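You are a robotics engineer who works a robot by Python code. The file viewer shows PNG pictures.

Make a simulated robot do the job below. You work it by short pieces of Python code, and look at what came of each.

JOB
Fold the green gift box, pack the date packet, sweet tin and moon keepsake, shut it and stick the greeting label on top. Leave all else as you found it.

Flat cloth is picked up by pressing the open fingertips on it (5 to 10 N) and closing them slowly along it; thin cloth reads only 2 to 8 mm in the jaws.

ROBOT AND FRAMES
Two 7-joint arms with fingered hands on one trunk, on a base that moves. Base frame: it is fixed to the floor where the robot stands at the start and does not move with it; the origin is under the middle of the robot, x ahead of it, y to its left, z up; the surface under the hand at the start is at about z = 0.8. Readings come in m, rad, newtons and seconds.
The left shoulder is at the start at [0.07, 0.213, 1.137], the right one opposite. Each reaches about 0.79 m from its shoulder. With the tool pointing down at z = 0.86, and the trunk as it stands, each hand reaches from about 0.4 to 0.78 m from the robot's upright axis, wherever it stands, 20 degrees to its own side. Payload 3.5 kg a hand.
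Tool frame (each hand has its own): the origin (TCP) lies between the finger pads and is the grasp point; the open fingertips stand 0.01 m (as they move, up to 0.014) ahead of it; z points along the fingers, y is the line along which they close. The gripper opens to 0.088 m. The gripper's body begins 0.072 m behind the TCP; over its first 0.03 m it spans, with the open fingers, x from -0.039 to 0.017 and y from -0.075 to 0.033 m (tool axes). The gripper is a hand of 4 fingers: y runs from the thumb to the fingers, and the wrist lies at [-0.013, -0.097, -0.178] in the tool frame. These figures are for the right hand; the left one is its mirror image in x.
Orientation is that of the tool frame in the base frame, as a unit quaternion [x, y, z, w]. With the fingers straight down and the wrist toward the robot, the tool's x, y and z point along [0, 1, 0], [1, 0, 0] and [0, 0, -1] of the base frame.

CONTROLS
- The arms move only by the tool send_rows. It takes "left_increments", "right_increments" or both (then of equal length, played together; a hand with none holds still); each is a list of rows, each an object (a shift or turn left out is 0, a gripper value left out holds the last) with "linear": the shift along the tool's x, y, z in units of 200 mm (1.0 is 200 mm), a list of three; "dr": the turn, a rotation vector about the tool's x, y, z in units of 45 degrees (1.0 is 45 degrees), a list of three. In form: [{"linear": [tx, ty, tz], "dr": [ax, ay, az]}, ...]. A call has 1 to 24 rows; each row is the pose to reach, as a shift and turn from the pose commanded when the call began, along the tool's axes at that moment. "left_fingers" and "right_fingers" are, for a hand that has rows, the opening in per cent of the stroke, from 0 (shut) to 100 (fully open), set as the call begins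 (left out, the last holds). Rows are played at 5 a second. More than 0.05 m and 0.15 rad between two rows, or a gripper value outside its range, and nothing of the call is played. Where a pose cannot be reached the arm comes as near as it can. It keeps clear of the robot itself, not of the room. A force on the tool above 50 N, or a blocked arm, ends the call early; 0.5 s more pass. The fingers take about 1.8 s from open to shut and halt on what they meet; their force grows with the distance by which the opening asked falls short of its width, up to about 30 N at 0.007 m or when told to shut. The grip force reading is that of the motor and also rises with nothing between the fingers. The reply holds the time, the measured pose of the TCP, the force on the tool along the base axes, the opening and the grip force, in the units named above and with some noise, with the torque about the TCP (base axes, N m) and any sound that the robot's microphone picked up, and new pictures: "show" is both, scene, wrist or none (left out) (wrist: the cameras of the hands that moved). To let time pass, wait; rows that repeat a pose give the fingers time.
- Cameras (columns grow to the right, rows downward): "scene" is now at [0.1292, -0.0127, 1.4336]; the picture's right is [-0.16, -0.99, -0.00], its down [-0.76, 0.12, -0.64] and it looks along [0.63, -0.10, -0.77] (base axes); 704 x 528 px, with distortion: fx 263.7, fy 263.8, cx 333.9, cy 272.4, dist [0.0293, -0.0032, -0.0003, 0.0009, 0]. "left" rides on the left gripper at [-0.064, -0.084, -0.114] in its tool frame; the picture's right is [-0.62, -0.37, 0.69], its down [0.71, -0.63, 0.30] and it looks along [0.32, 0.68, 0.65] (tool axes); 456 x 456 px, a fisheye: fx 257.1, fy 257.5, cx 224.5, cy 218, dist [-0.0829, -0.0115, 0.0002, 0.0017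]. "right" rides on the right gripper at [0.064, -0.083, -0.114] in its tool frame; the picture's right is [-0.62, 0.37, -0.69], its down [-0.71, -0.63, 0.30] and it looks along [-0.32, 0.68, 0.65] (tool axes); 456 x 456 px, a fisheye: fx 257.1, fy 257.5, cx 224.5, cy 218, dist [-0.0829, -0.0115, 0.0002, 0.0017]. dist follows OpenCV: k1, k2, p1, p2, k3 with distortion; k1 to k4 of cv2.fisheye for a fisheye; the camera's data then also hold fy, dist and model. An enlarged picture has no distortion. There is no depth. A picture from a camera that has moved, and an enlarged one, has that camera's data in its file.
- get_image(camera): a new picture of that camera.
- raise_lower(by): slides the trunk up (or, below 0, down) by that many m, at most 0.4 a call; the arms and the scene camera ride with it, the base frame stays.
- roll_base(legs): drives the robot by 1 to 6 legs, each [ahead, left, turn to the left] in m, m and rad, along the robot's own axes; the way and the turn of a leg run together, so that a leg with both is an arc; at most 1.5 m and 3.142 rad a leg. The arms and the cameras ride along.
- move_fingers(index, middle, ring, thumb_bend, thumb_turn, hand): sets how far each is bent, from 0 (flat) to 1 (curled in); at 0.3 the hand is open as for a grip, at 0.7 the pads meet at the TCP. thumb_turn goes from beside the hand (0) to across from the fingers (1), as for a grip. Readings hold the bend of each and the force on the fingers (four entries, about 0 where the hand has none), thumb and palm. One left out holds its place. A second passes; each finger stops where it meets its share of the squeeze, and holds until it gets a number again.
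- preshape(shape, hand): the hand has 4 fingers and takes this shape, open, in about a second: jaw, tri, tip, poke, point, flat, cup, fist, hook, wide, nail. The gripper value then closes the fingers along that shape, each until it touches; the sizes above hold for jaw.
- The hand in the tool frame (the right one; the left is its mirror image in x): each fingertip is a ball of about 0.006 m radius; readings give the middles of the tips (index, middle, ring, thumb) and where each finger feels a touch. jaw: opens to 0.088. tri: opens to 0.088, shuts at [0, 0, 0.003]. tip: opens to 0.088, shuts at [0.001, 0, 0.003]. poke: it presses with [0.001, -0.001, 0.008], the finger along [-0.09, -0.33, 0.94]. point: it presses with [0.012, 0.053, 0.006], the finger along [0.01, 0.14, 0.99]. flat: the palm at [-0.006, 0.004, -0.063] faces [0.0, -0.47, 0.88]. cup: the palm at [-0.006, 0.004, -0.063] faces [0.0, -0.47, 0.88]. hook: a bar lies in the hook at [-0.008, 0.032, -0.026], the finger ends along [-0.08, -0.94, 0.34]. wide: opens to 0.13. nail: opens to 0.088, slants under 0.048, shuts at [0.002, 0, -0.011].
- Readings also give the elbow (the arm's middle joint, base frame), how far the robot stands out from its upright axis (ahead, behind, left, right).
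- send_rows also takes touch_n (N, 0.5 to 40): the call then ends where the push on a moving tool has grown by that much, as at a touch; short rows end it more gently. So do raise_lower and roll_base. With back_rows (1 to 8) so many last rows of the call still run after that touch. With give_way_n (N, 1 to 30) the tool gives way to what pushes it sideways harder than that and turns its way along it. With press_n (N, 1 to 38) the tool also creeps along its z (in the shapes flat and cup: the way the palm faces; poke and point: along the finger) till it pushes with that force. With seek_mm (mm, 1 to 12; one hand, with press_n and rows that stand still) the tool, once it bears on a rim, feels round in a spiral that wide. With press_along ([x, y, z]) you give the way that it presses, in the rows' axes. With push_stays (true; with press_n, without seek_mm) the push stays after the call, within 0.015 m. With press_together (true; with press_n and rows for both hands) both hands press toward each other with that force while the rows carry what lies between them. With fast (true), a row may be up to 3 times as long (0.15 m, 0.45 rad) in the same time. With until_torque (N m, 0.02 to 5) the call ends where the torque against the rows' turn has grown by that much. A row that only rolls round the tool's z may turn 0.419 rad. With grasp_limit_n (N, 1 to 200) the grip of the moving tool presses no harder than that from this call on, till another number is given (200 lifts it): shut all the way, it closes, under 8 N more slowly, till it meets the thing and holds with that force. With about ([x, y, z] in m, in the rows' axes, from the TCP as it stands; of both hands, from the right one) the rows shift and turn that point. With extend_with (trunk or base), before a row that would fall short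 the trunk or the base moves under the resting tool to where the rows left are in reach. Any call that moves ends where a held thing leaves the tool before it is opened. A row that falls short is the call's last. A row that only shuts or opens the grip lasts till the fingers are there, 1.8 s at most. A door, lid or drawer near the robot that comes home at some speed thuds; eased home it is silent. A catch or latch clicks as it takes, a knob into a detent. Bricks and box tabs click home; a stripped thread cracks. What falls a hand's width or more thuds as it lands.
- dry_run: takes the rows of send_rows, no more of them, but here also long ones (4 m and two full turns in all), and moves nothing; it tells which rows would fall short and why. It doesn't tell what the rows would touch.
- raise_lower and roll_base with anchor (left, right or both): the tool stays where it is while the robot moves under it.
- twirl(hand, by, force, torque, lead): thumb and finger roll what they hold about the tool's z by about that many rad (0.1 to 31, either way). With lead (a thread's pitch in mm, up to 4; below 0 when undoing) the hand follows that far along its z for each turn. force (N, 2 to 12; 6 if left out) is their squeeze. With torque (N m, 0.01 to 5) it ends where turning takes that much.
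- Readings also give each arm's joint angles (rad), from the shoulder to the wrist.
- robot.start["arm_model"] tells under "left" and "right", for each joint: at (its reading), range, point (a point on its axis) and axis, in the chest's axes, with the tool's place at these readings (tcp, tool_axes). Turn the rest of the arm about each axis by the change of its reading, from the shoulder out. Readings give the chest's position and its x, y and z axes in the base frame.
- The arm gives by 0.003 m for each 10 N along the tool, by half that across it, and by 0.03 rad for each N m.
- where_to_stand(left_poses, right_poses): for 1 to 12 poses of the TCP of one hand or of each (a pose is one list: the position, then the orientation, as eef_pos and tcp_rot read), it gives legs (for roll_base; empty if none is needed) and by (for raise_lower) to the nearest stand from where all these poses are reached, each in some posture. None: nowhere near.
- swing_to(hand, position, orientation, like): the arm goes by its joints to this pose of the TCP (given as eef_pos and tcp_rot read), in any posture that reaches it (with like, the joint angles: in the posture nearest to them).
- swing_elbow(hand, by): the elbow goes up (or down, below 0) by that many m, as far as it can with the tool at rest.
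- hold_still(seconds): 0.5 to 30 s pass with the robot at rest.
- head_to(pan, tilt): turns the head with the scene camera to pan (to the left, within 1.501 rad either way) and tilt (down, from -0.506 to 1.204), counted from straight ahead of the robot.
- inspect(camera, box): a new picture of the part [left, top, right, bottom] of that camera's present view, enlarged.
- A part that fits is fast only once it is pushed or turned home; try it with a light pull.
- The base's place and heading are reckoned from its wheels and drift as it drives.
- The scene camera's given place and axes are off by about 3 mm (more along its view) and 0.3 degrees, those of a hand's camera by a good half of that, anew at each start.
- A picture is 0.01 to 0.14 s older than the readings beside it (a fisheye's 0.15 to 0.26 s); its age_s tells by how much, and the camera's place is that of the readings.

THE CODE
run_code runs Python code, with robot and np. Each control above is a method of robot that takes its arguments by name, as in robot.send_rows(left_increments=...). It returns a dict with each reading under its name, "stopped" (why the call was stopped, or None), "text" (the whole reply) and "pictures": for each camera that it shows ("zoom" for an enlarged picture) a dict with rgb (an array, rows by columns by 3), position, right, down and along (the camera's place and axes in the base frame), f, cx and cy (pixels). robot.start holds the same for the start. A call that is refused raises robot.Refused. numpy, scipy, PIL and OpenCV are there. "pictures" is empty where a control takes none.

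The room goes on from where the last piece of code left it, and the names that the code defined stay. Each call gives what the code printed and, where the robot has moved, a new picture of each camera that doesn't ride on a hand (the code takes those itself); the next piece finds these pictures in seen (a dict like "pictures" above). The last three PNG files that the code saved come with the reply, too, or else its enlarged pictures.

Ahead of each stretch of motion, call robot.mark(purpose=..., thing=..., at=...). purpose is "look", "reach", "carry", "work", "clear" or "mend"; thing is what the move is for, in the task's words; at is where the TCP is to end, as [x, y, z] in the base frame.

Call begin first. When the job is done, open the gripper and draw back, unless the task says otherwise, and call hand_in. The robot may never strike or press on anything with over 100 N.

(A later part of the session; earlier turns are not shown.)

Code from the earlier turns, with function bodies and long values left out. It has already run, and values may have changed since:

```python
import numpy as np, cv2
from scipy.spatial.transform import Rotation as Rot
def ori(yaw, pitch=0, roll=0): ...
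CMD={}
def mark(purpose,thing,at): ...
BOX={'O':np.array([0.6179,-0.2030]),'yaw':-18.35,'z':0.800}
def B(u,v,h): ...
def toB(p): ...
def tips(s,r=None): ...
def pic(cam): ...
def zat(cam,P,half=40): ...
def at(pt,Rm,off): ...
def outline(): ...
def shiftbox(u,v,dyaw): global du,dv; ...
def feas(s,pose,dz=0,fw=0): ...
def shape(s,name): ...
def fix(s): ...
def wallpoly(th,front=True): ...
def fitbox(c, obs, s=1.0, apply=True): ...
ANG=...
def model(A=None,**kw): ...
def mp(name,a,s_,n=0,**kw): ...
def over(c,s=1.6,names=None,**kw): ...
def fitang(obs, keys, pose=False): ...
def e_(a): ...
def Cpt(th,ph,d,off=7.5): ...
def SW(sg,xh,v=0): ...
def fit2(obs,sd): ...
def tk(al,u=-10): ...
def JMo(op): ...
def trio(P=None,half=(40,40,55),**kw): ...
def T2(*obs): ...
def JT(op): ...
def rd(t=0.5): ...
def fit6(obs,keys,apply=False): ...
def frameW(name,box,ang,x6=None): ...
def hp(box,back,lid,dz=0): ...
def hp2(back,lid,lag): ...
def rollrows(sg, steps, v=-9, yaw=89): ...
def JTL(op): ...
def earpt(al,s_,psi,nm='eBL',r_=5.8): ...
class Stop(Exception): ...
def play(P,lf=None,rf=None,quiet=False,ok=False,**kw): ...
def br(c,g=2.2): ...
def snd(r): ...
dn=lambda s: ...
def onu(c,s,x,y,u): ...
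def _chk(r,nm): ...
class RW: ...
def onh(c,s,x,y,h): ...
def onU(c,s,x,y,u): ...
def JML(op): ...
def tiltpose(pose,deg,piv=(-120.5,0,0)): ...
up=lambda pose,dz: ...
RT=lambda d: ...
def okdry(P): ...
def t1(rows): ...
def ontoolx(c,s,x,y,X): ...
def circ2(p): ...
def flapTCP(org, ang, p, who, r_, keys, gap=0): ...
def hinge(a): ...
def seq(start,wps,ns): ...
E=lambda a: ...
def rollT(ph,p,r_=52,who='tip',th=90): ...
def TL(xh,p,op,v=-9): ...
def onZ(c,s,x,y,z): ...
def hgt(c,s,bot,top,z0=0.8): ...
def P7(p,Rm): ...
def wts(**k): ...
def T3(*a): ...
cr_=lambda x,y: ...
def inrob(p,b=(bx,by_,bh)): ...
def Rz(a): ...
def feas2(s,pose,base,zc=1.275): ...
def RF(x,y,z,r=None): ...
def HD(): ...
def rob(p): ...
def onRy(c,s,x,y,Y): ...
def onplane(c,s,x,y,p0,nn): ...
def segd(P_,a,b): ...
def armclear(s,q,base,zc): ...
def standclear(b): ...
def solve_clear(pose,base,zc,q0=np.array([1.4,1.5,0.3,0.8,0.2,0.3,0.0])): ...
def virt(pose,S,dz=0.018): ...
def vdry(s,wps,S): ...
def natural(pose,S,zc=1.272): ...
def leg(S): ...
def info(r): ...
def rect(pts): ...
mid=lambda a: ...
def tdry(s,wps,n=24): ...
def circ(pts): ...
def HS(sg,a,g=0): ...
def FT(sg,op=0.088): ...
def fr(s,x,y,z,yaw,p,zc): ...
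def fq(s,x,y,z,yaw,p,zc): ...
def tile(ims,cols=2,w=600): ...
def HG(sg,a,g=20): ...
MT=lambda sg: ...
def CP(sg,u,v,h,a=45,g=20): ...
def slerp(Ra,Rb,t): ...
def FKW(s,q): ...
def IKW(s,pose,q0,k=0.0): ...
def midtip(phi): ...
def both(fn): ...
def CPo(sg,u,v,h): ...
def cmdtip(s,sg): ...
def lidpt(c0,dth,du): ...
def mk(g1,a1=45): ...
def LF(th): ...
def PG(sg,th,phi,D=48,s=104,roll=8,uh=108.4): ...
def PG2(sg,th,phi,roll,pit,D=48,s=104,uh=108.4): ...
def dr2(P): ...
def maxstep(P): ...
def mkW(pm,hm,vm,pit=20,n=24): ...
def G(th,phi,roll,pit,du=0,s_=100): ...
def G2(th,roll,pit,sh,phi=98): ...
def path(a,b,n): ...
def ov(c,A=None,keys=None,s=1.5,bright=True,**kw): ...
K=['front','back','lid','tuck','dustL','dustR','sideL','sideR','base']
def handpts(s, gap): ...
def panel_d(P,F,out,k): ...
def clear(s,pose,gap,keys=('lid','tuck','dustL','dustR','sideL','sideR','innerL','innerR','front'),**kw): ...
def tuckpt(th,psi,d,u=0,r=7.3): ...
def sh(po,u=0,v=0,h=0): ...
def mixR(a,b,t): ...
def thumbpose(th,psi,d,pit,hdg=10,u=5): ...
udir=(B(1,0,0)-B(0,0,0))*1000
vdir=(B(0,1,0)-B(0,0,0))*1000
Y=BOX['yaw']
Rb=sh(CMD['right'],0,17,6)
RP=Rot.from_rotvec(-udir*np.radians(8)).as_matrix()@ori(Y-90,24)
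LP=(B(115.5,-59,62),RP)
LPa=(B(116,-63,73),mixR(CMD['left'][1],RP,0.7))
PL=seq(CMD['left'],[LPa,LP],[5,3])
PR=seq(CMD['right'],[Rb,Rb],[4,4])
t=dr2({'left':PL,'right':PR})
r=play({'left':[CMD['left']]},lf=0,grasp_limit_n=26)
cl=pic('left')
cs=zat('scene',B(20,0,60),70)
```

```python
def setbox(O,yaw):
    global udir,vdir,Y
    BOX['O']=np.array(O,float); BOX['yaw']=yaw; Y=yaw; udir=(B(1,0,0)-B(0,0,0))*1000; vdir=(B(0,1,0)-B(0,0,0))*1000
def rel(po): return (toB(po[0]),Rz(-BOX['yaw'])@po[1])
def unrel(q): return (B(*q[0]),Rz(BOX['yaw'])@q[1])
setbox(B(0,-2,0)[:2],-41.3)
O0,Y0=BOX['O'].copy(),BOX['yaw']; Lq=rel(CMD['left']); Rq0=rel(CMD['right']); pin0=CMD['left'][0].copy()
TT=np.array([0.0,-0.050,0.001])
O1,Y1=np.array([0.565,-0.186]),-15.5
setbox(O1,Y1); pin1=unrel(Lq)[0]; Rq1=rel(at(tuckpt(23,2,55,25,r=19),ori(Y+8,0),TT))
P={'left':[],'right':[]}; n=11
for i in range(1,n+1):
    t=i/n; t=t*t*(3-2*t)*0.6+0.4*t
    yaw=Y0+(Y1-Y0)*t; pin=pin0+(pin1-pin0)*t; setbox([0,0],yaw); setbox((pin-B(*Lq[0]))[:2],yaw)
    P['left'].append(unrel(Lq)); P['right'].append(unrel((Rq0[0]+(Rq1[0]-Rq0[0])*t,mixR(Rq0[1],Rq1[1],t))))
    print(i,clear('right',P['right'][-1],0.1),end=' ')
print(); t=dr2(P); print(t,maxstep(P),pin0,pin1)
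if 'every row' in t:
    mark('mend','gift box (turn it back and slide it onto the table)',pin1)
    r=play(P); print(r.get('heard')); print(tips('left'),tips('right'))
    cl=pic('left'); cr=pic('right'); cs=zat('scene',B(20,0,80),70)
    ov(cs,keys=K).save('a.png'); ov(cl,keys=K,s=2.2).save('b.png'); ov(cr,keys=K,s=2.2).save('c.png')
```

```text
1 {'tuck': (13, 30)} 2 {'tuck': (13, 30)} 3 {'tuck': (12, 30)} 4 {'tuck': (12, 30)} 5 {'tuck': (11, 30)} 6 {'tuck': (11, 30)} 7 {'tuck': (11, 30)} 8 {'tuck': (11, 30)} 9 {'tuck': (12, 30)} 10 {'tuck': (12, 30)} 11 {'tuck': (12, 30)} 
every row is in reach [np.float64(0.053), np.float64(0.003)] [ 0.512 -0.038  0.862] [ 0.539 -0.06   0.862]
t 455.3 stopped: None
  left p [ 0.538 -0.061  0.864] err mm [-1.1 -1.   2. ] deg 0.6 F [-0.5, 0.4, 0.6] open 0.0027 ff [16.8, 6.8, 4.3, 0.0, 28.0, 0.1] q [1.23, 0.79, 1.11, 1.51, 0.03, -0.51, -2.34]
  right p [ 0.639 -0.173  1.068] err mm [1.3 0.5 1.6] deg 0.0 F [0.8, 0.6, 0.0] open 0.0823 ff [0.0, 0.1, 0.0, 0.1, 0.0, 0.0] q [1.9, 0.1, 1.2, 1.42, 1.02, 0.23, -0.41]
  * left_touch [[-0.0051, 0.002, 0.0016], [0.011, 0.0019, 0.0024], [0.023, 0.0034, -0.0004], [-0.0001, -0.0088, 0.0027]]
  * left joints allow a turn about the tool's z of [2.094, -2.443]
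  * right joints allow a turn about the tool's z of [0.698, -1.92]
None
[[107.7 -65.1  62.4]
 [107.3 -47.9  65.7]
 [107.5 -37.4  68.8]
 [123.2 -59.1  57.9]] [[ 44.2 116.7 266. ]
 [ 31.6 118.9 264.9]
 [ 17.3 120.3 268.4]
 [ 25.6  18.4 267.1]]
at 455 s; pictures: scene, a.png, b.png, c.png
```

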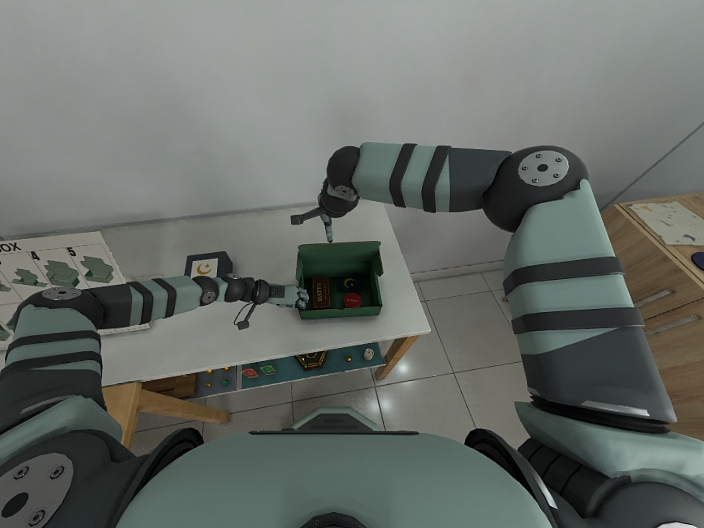

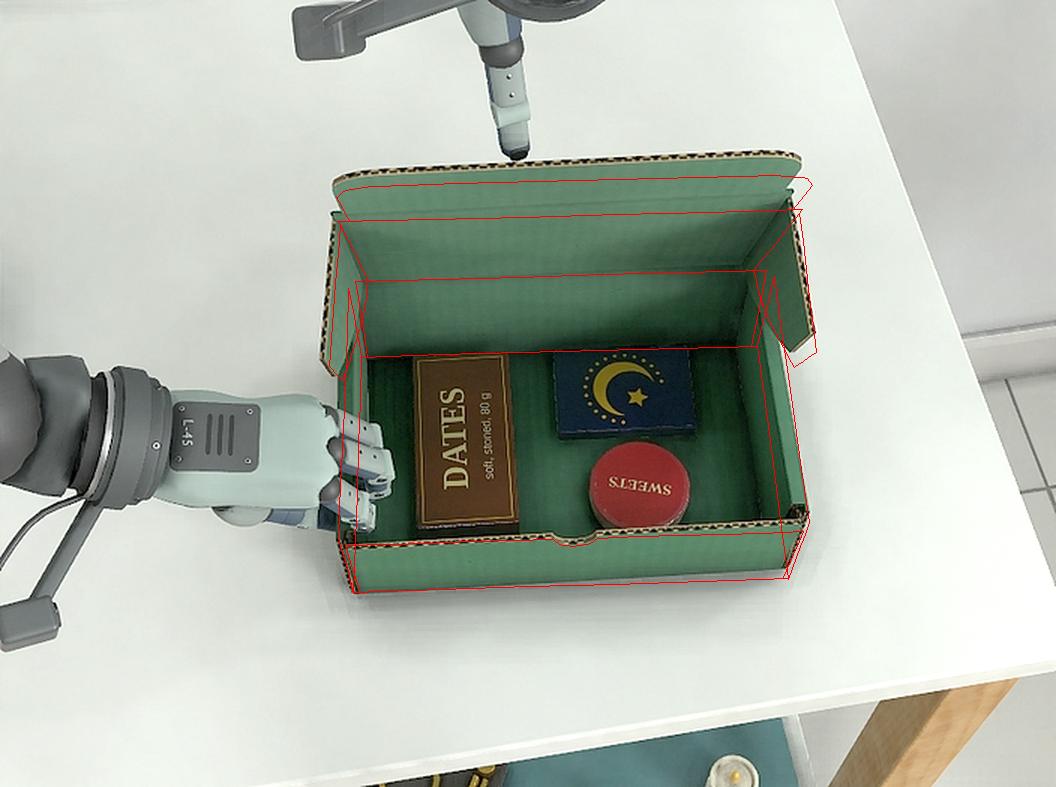

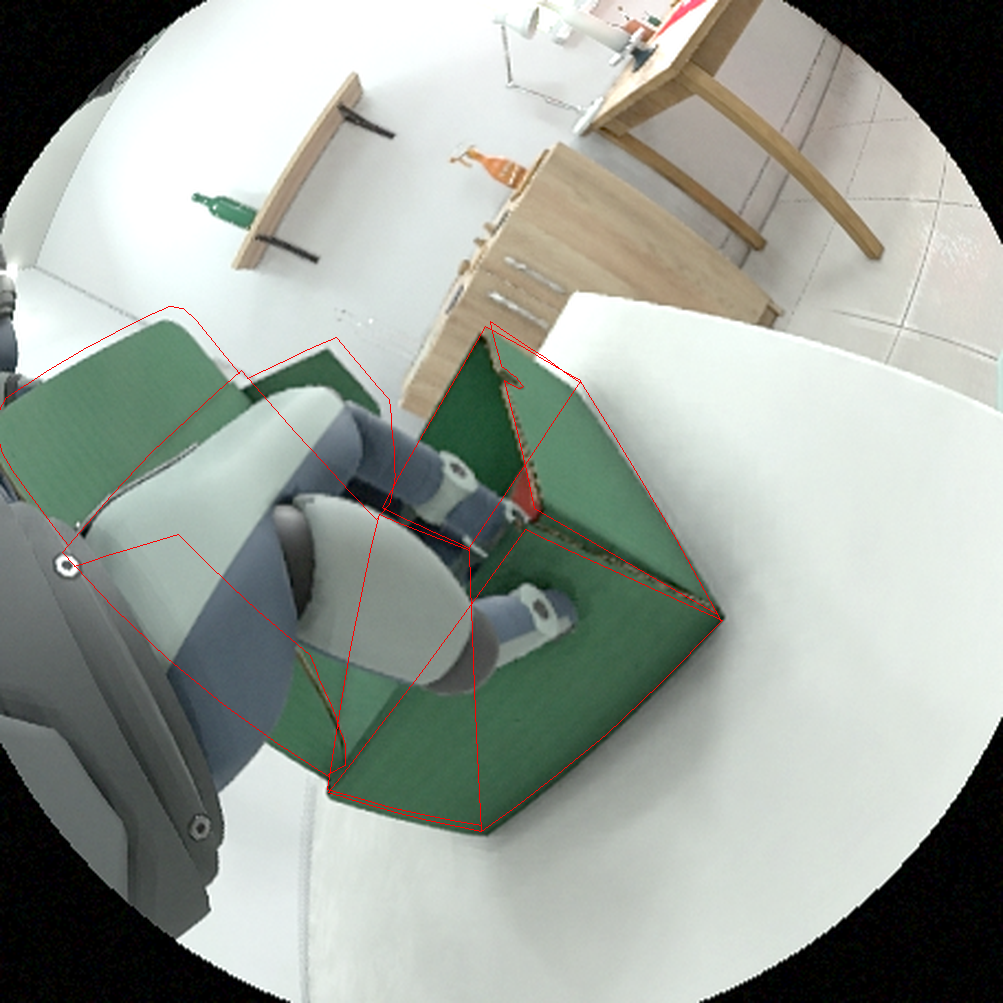

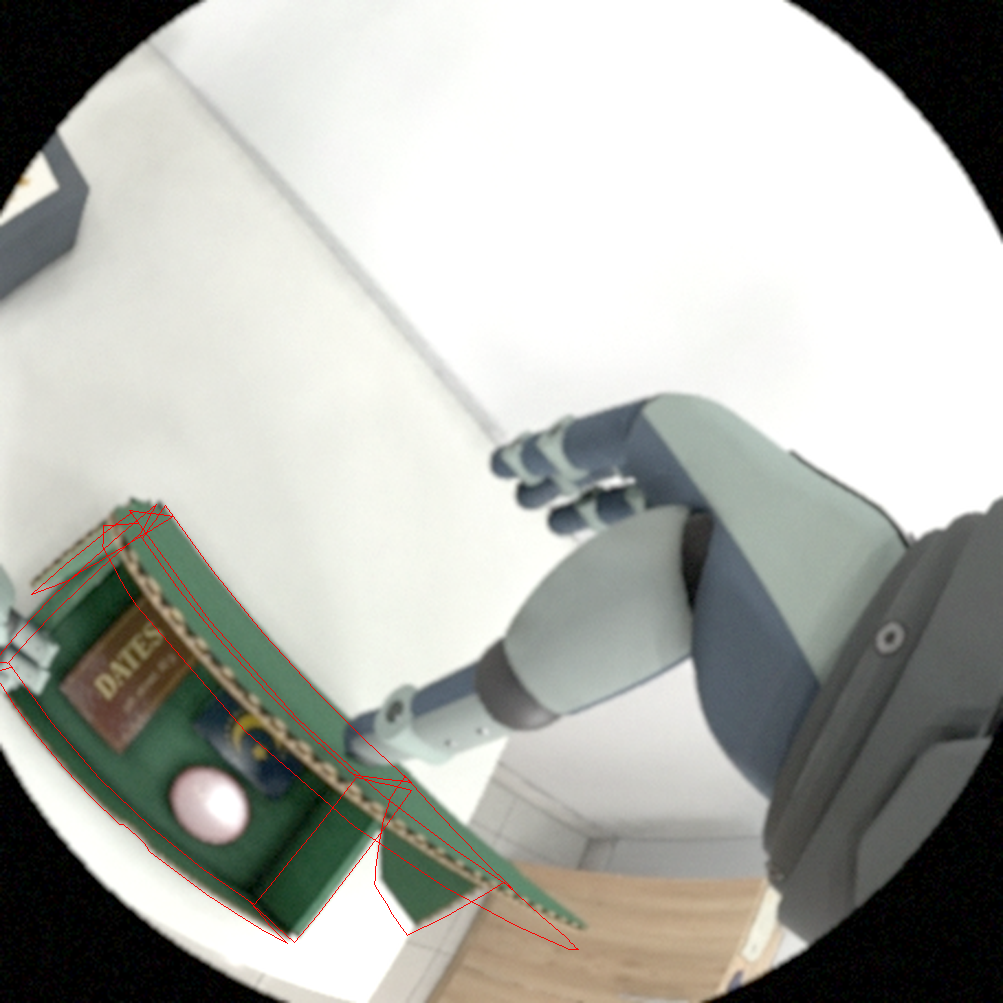

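```python
obs=[(cs,1.5,345,547,'front',115.5,73),(cs,1.5,803,522,'front',-115.5,73),(cs,1.5,333,214,'lid',108,145),(cs,1.5,793,192,'lid',-108,145),(cs,1.5,322,360,'dustL',117,64),(cs,1.5,812,335,'dustR',117,64),
(cs,1.5,375,169,'tuck',84,68),(cs,1.5,760,153,'tuck',-84,68),
(cl,2.2,724,620,'base',119,-75),(cl,2.2,487,834,'base',119,75),(cl,2.2,578,387,'base',-119,-75),(cl,2.2,329,350,'dustR',117,64),(cr,2.2,418,927,'dustR',117,64),(cr,2.2,32,583,'dustL',117,64)]
x=fit6(obs,['lid','tuck','dustL','dustR']); fitang(obs,['lid','tuck','dustL','dustR'],True); setbox(BOX['O'],BOX['yaw'])
def thumbpose(th,psi,d,pit,hdg=8,u=25,r=7.8): return at(tuckpt(th,psi,d,u,r),ori(Y+hdg,pit),TT)
arc=[thumbpose(th,2,54,0) for th in (21,23.5,26,28.5,31)]
fold=[thumbpose(31,p,54-p/20,0) for p in np.linspace(14,110,9)]
print(dr2({'right':arc+fold}))
for p,po in zip(np.linspace(14,110,9),fold): print(p,clear('right',po,0.1,lid=35,tuck=p),clear('left',CMD['left'],0.018,keys=('tuck',),lid=35,tuck=p))
```

```text
shift [ 1.3  1.9 -1.8] rot [-0.7  0.3 -1.3] {'lid': np.float64(25.8), 'tuck': np.float64(0.8), 'dustL': np.float64(81.2), 'dustR': np.float64(81.6)} res [0.4, -0.2, -0.4, 0.2, -0.1, 0.2, 0.1, 0.3, 0.3, -0.3, 0.6, 0.0, -1.9, 0.4, 3.0, -0.6, 0.4, 0.3, 1.1, 1.4, -0.9, 0.1, -0.5, -1.1, -0.6, -0.9, 0.3, -0.4]
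corners [[122.0, 74.0, -2.0], [119.0, -76.0, -0.0], [-119.0, -70.0, 1.0], [-116.0, 79.0, -1.0]]
{'lid': 25.5, 'tuck': 0.6, 'dustL': 81.4, 'dustR': 82.1} pose [2.45 2.08 1.55] res mm [-0.0, 0.3, -0.6, 0.2, -0.6, 0.1, 0.5, 0.0, 0.0, -0.1, 0.3, -0.0, -1.7, 0.4, 3.8, -0.7, -0.1, 0.0, -1.7, 1.9, -1.4, 0.8, -1.5, -2.2, -0.5, -0.2, -0.9, 0.5]
{'O': array([ 0.568, -0.184]), 'yaw': np.float64(-13.951115729643703), 'z': 0.8}
every row is in reach
14.0 {'tuck': (1, 30)} {}
26.0 {'tuck': (1, 30)} {}
38.0 {'tuck': (1, 30)} {}
50.0 {'tuck': (1, 30)} {}
62.0 {'tuck': (1, 30)} {}
74.0 {'tuck': (1, 30)} {}
86.0 {'tuck': (1, 30)} {}
98.0 {'tuck': (1, 30)} {'tuck': (19, 28)}
110.0 {'lid': (14, 36), 'tuck': (1, 30)} {'tuck': (14, 28)}
at 455 s; pictures: scene
```

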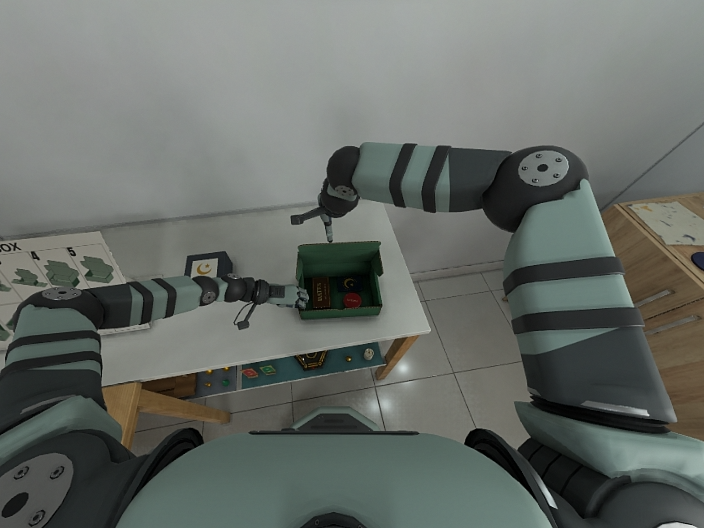

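```python
mark('work','tuck flap of the gift box',fold[-1][0])
r=play({'right':arc+fold[:1]}); print(r.get('heard'),r['left_force'],r['left_ft_torque'],r['left_finger forces']); print(tips('right'))
cl=pic('left'); cr=pic('right'); cs=zat('scene',B(20,0,100),70)
A=dict(lid=35,dustL=86,dustR=86,tuck=14)
ov(cs,keys=K,**A).save('a.png'); ov(cl,keys=K,s=2.2,**A).save('b.png'); ov(cr,keys=K,s=2.2,**A).save('c.png')
```

```text
t 457.0 stopped: None
  right p [ 0.598 -0.16   1.044] err mm [ 0.2 -0.9  0.8] deg 0.2 F [2.1, -1.3, 4.4] open 0.0816 ff [0.1, 0.0, 0.0, 0.0, 4.5, 0.0] q [1.87, 0.14, 1.21, 1.62, 1.06, 0.34, -0.3]
  * left_touch [[-0.005, 0.0011, 0.0015], [0.0064, 0.0012, 0.0022], [0.0233, 0.0038, -0.0003], [-0.0003, -0.0094, 0.0029]]
  * right_touch [None, None, None, [0.0023, -0.0555, 0.0057]]
  * right joints allow a turn about the tool's z of [0.873, -2.269]
None [-2.8, -0.3, 0.3] [0.23, -0.06, -0.14] [14.2, 7.8, 7.5, 0.1, 27.8, 0.0]
[[ 42.4  71.9 241.3]
 [ 29.8  74.1 240.2]
 [ 15.4  75.4 243.8]
 [ 23.4 -26.2 242.6]]
at 458 s; pictures: scene, a.png, b.png, c.png
```

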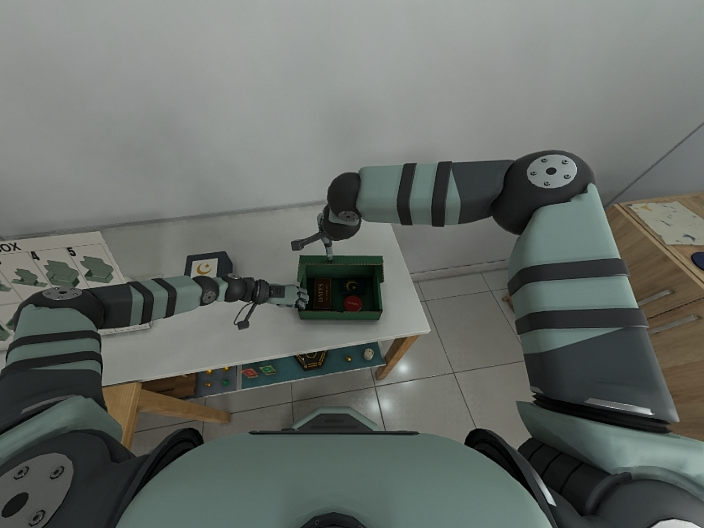

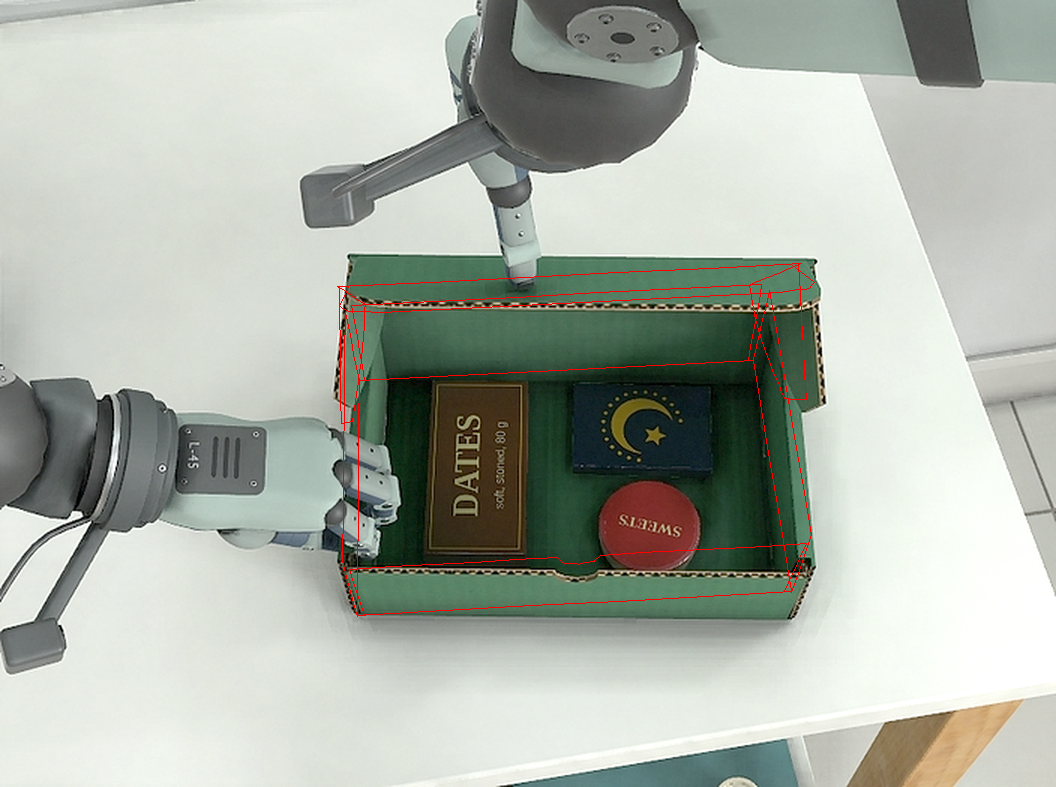

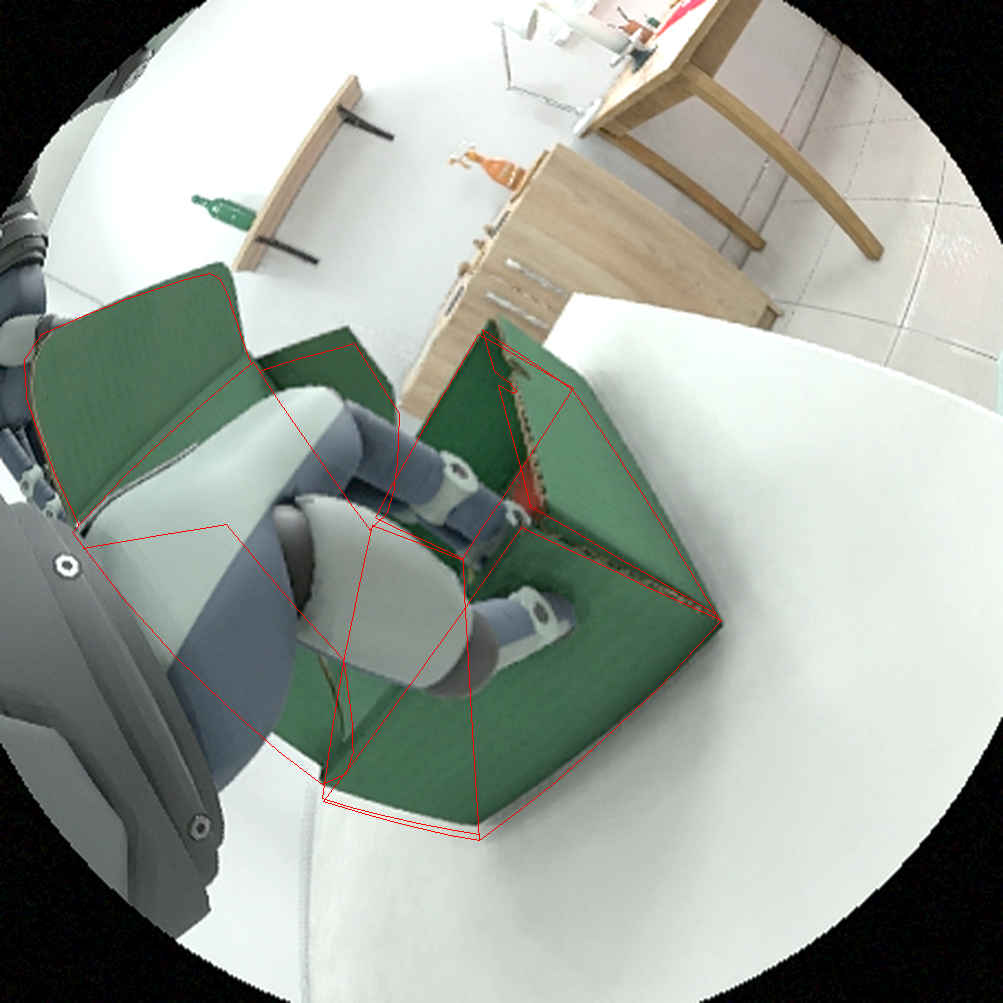

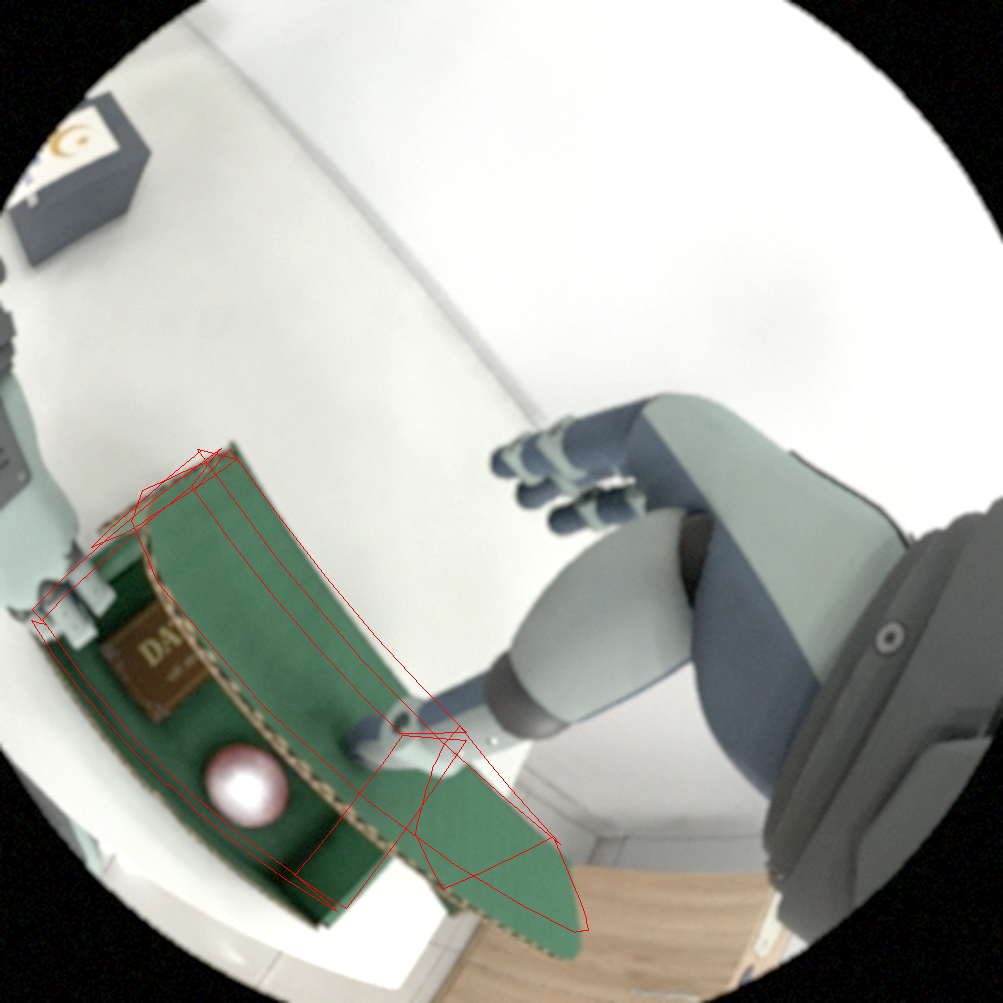

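```python
obs=[(cs,1.5,347,571,'front',115.5,73),(cs,1.5,810,573,'front',-115.5,73),(cs,1.5,349,256,'lid',108,145),(cs,1.5,816,261,'lid',-108,145),(cs,1.5,337,397,'dustL',117,64),(cs,1.5,824,402,'dustR',117,64),
(cs,1.5,385,303,'tuck',84,68),(cs,1.5,779,308,'tuck',-84,68),(cs,1.5,794,618,'base',-119,-75),
(cl,2.2,722,624,'base',119,-75),(cl,2.2,479,827,'base',119,75),(cl,2.2,581,384,'base',-119,-75),(cl,2.2,347,327,'dustR',117,64),(cr,2.2,454,913,'dustR',117,64),(cr,2.2,100,529,'dustL',117,64),(cr,2.2,234,444,'lid',108,145)]
ANG['tuck']=30
x=fit6(obs,['lid','tuck','dustL','dustR'])
zl=zat('left',B(110,55,78),30); zs1=zat('scene',B(110,50,78),14); zs2=zat('scene',B(-110,50,78),14)
tile([br(zl),br(zs1,3),br(zs2,3)],2,700).save('a.png')
```

```text
shift [-4.7 -4.7 -1.9] rot [1.4 0.2 3.6] {'lid': np.float64(28.7), 'tuck': np.float64(26.3), 'dustL': np.float64(82.3), 'dustR': np.float64(82.9)} res [1.4, 0.2, -1.2, -0.8, -0.4, 1.8, -0.5, -0.6, -0.4, 2.0, -0.1, -0.4, 0.1, 1.2, 2.7, -1.0, -0.4, -2.2, 0.1, 2.2, -1.2, -0.4, 3.8, -4.6, 0.6, -1.1, 1.0, -2.8, 1.0, -0.3, 0.7, -1.6]
corners [[109.0, 77.0, 1.0], [119.0, -72.0, -3.0], [-119.0, -87.0, -2.0], [-128.0, 63.0, 2.0]]
at 461 s; pictures: a.png
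```

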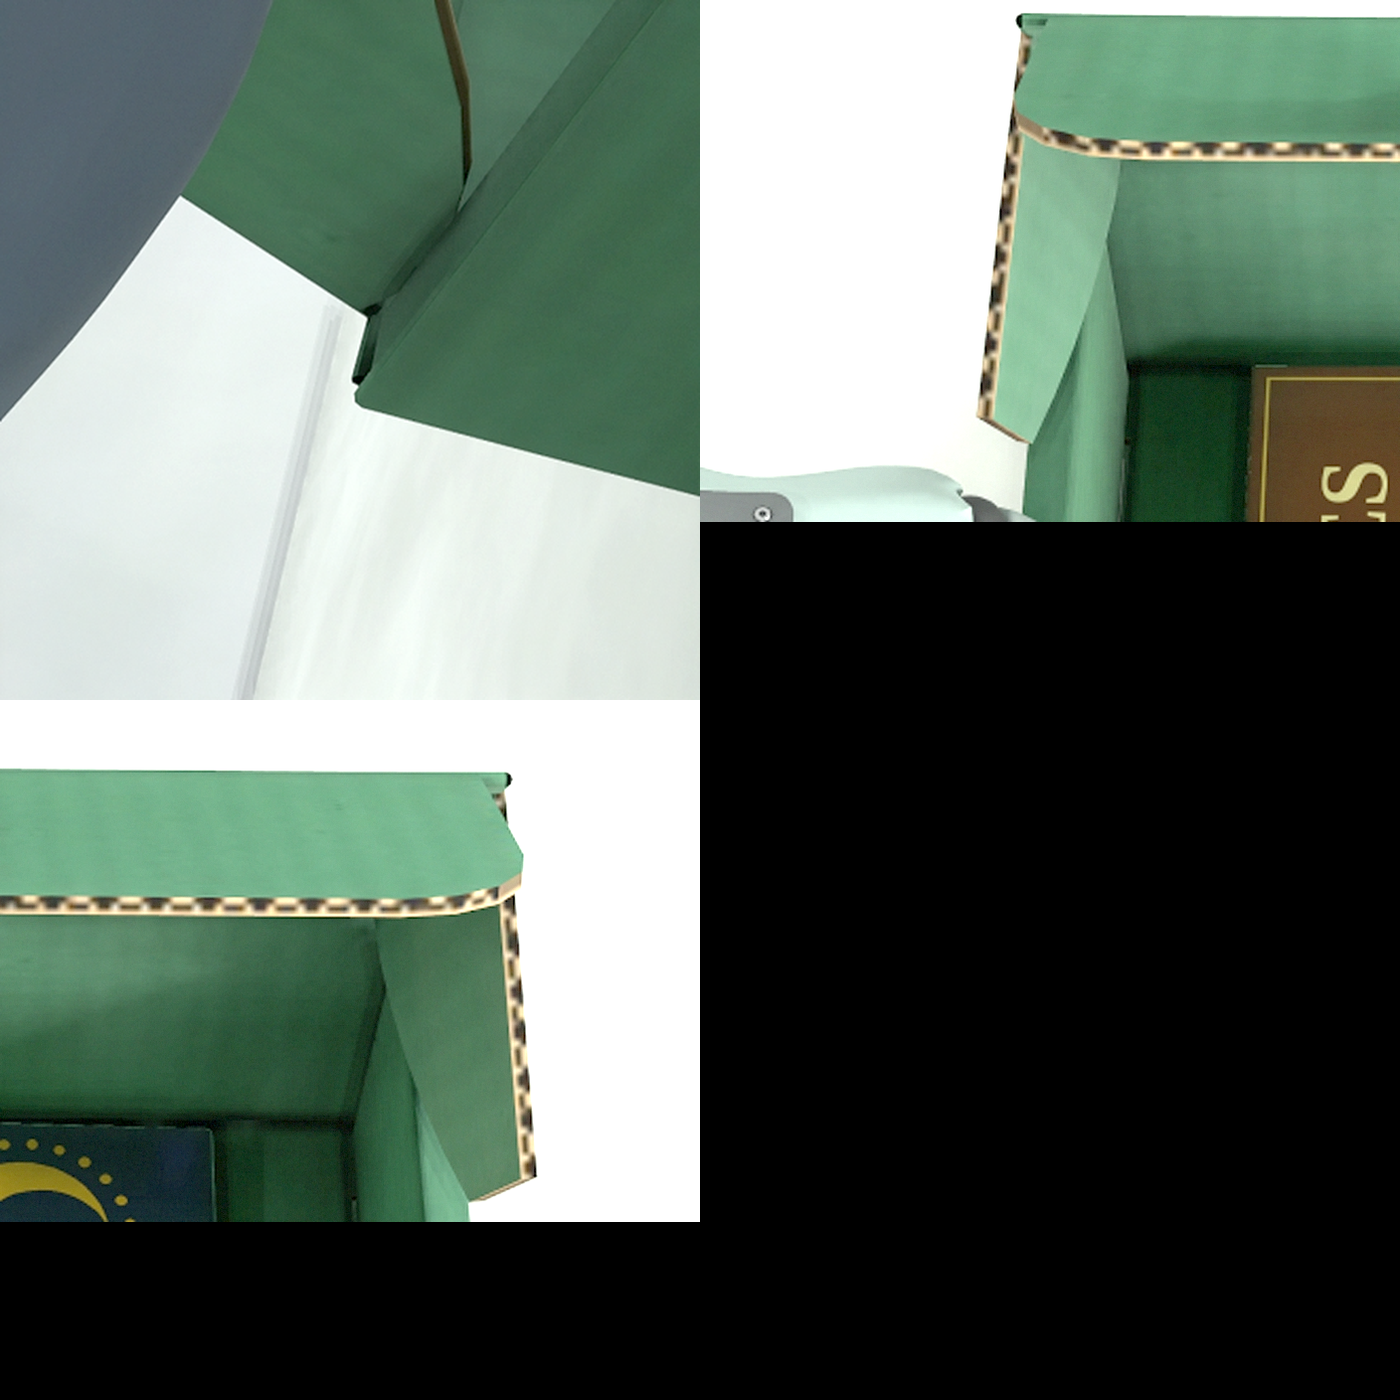

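```python
shiftbox(-4.7,-5.5,-3.4); setbox(BOX['O'],BOX['yaw']); ANG.update(lid=30,tuck=27,dustL=82.5,dustR=82.5)
print(toB(CMD['right'][0]+CMD['right'][1]@TT).round(1),toB(tuckpt(26,27,52,26,7.8)).round(1))
fold=[thumbpose(th,p,d,0,hdg=11,u=27) for th,p,d in ((26.3,36,52),(26.3,45,52),(26,55,51.5),(26,65,51),(25.5,75,50.5))]
print(dr2({'right':fold}))
r=play({'right':fold}); print(r.get('heard'),r['left_force'],r['left_ft_torque'],r['left_finger forces']); print(tips('right'))
cl=pic('left'); cr=pic('right'); cs=zat('scene',B(20,0,100),70)
A=dict(lid=29.5,tuck=75)
ov(cs,keys=K,**A).save('a.png'); ov(cl,keys=K,s=2.2,**A).save('b.png'); ov(cr,keys=K,s=2.2,**A).save('c.png')
```

```text
{'O': array([ 0.561, -0.187]), 'yaw': np.float64(-17.351115729643702), 'z': 0.8}
[ 28.4 -23.  241.8] [ 26.  -20.3 242.1]
every row is in reach
t 464.5 stopped: None
  right p [ 0.589 -0.157  1.007] err mm [1.4 0.1 2.2] deg 0.2 F [1.4, 0.2, 4.0] open 0.077 ff [0.0, 0.0, 0.0, 0.0, 3.9, 0.1] q [1.81, 0.13, 1.16, 1.65, 1.0, 0.42, -0.28]
  * left_touch [[-0.0059, 0.0016, 0.0018], [0.0122, 0.0021, 0.0025], [0.0242, 0.0038, -0.0014], [-0.0005, -0.0101, 0.003]]
  * right_touch [None, None, None, [-0.004, -0.0486, 0.0078]]
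  * right joints allow a turn about the tool's z of [0.873, -2.443]
None [-0.6, -1.6, 0.4] [0.31, 0.03, -0.19] [13.6, 9.9, 6.4, 0.1, 28.3, 0.1]
[[ 51.1  65.  204.5]
 [ 38.7  67.9 203.3]
 [ 24.4  70.  206.8]
 [ 29.4 -27.3 205.5]]
at 465 s; pictures: scene, a.png, b.png, c.png
```

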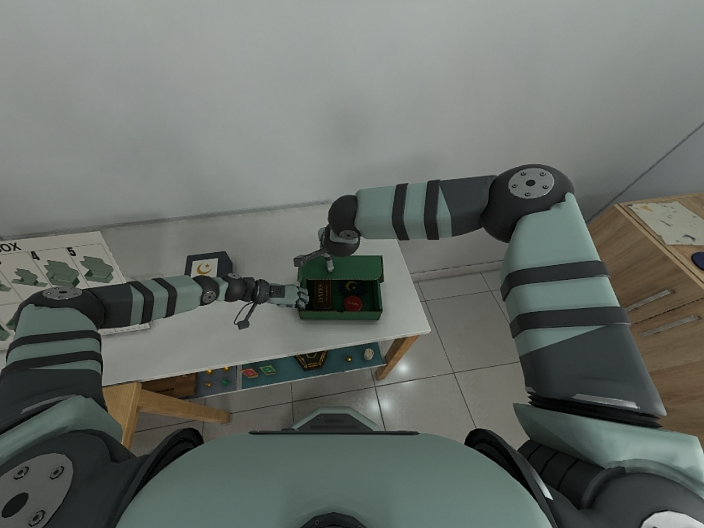

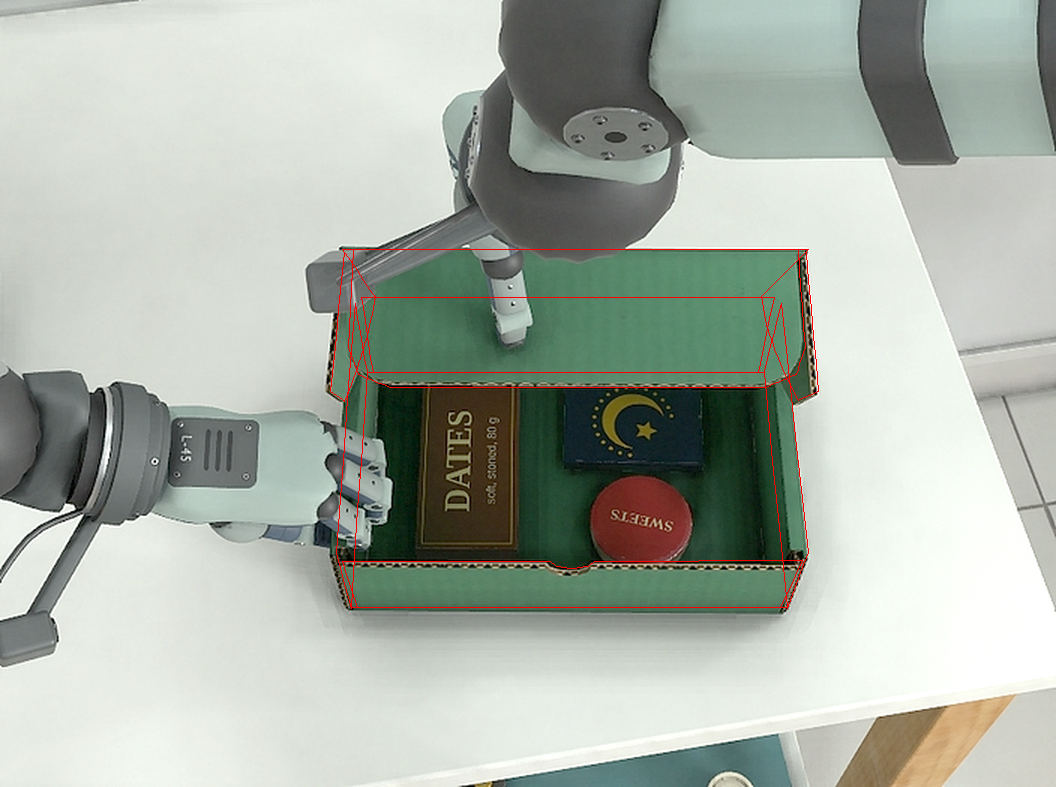

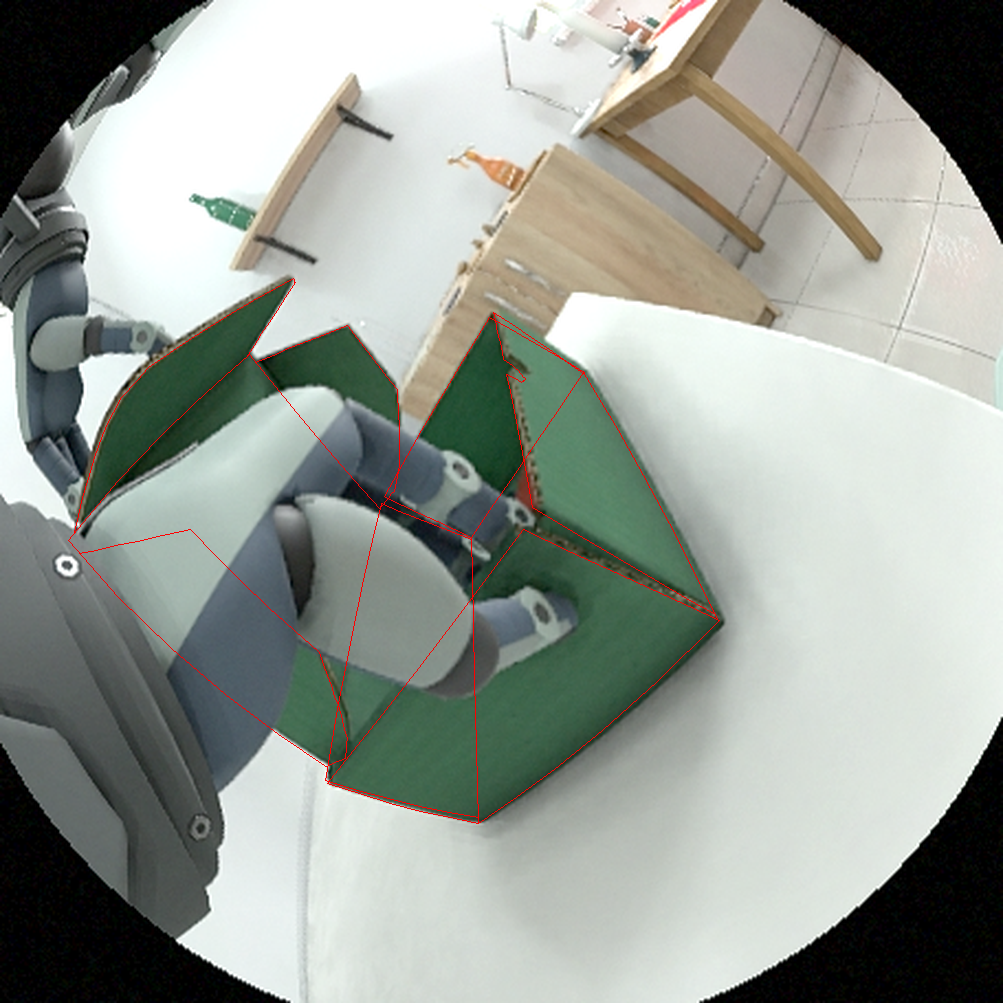

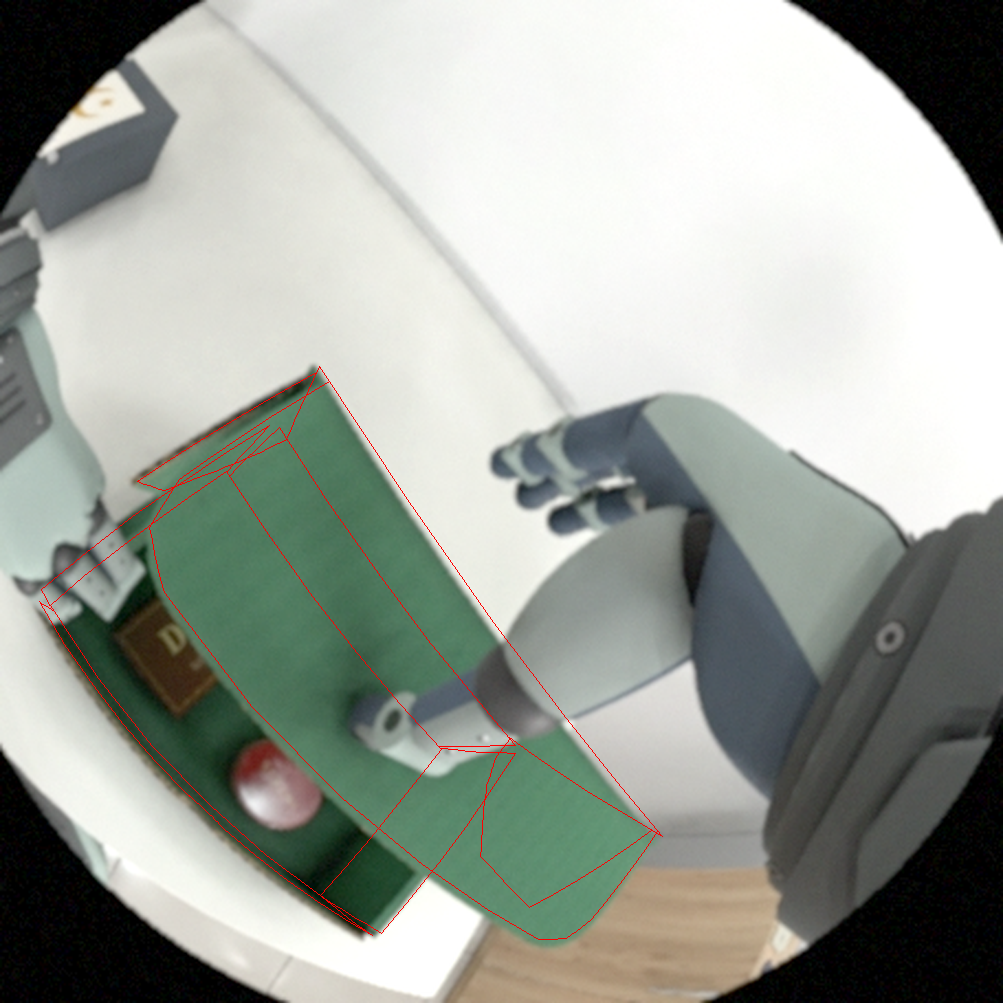

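```python
fold=[thumbpose(th,p,d,0,hdg=11,u=27,r=5.5) for th,p,d in ((25.3,85,50),(25,94,49.5),(25,101,49))]
r=play({'right':fold}); print(r.get('heard'),r['left_force'],r['left_ft_torque'],r['left_finger forces']); print(tips('right'))
cl=pic('left'); cr=pic('right'); cs=zat('scene',B(20,0,100),70)
ANG.update(lid=29,tuck=101)
ov(cs,keys=K).save('a.png'); ov(cl,keys=K,s=2.2).save('b.png'); ov(cr,keys=K,s=2.2).save('c.png')
```

```text
t 468.4 stopped: None
  right p [ 0.596 -0.16   0.984] err mm [-0.4  0.2  1.9] deg 0.3 F [-1.7, 0.3, 5.0] open 0.0777 ff [0.1, 0.0, 0.1, 0.0, 4.6, 0.0] q [1.76, 0.12, 1.12, 1.59, 0.94, 0.43, -0.32]
  * left_touch [[-0.0037, 0.0014, 0.0015], [0.0115, 0.0018, 0.0019], [0.0235, 0.0037, -0.001], [0.0011, -0.0097, 0.0032]]
  * right_touch [None, None, None, [0.0005, -0.0443, 0.0041]]
  * right joints allow a turn about the tool's z of [0.873, -2.269]
None [-0.4, -0.8, -0.4] [0.24, 0.04, -0.18] [13.6, 9.5, 5.9, 0.1, 27.6, 0.0]
[[ 50.8  72.6 181.9]
 [ 38.3  75.4 180.8]
 [ 24.1  77.6 184.3]
 [ 28.4 -21.8 183.9]]
at 469 s; pictures: scene, a.png, b.png, c.png
```

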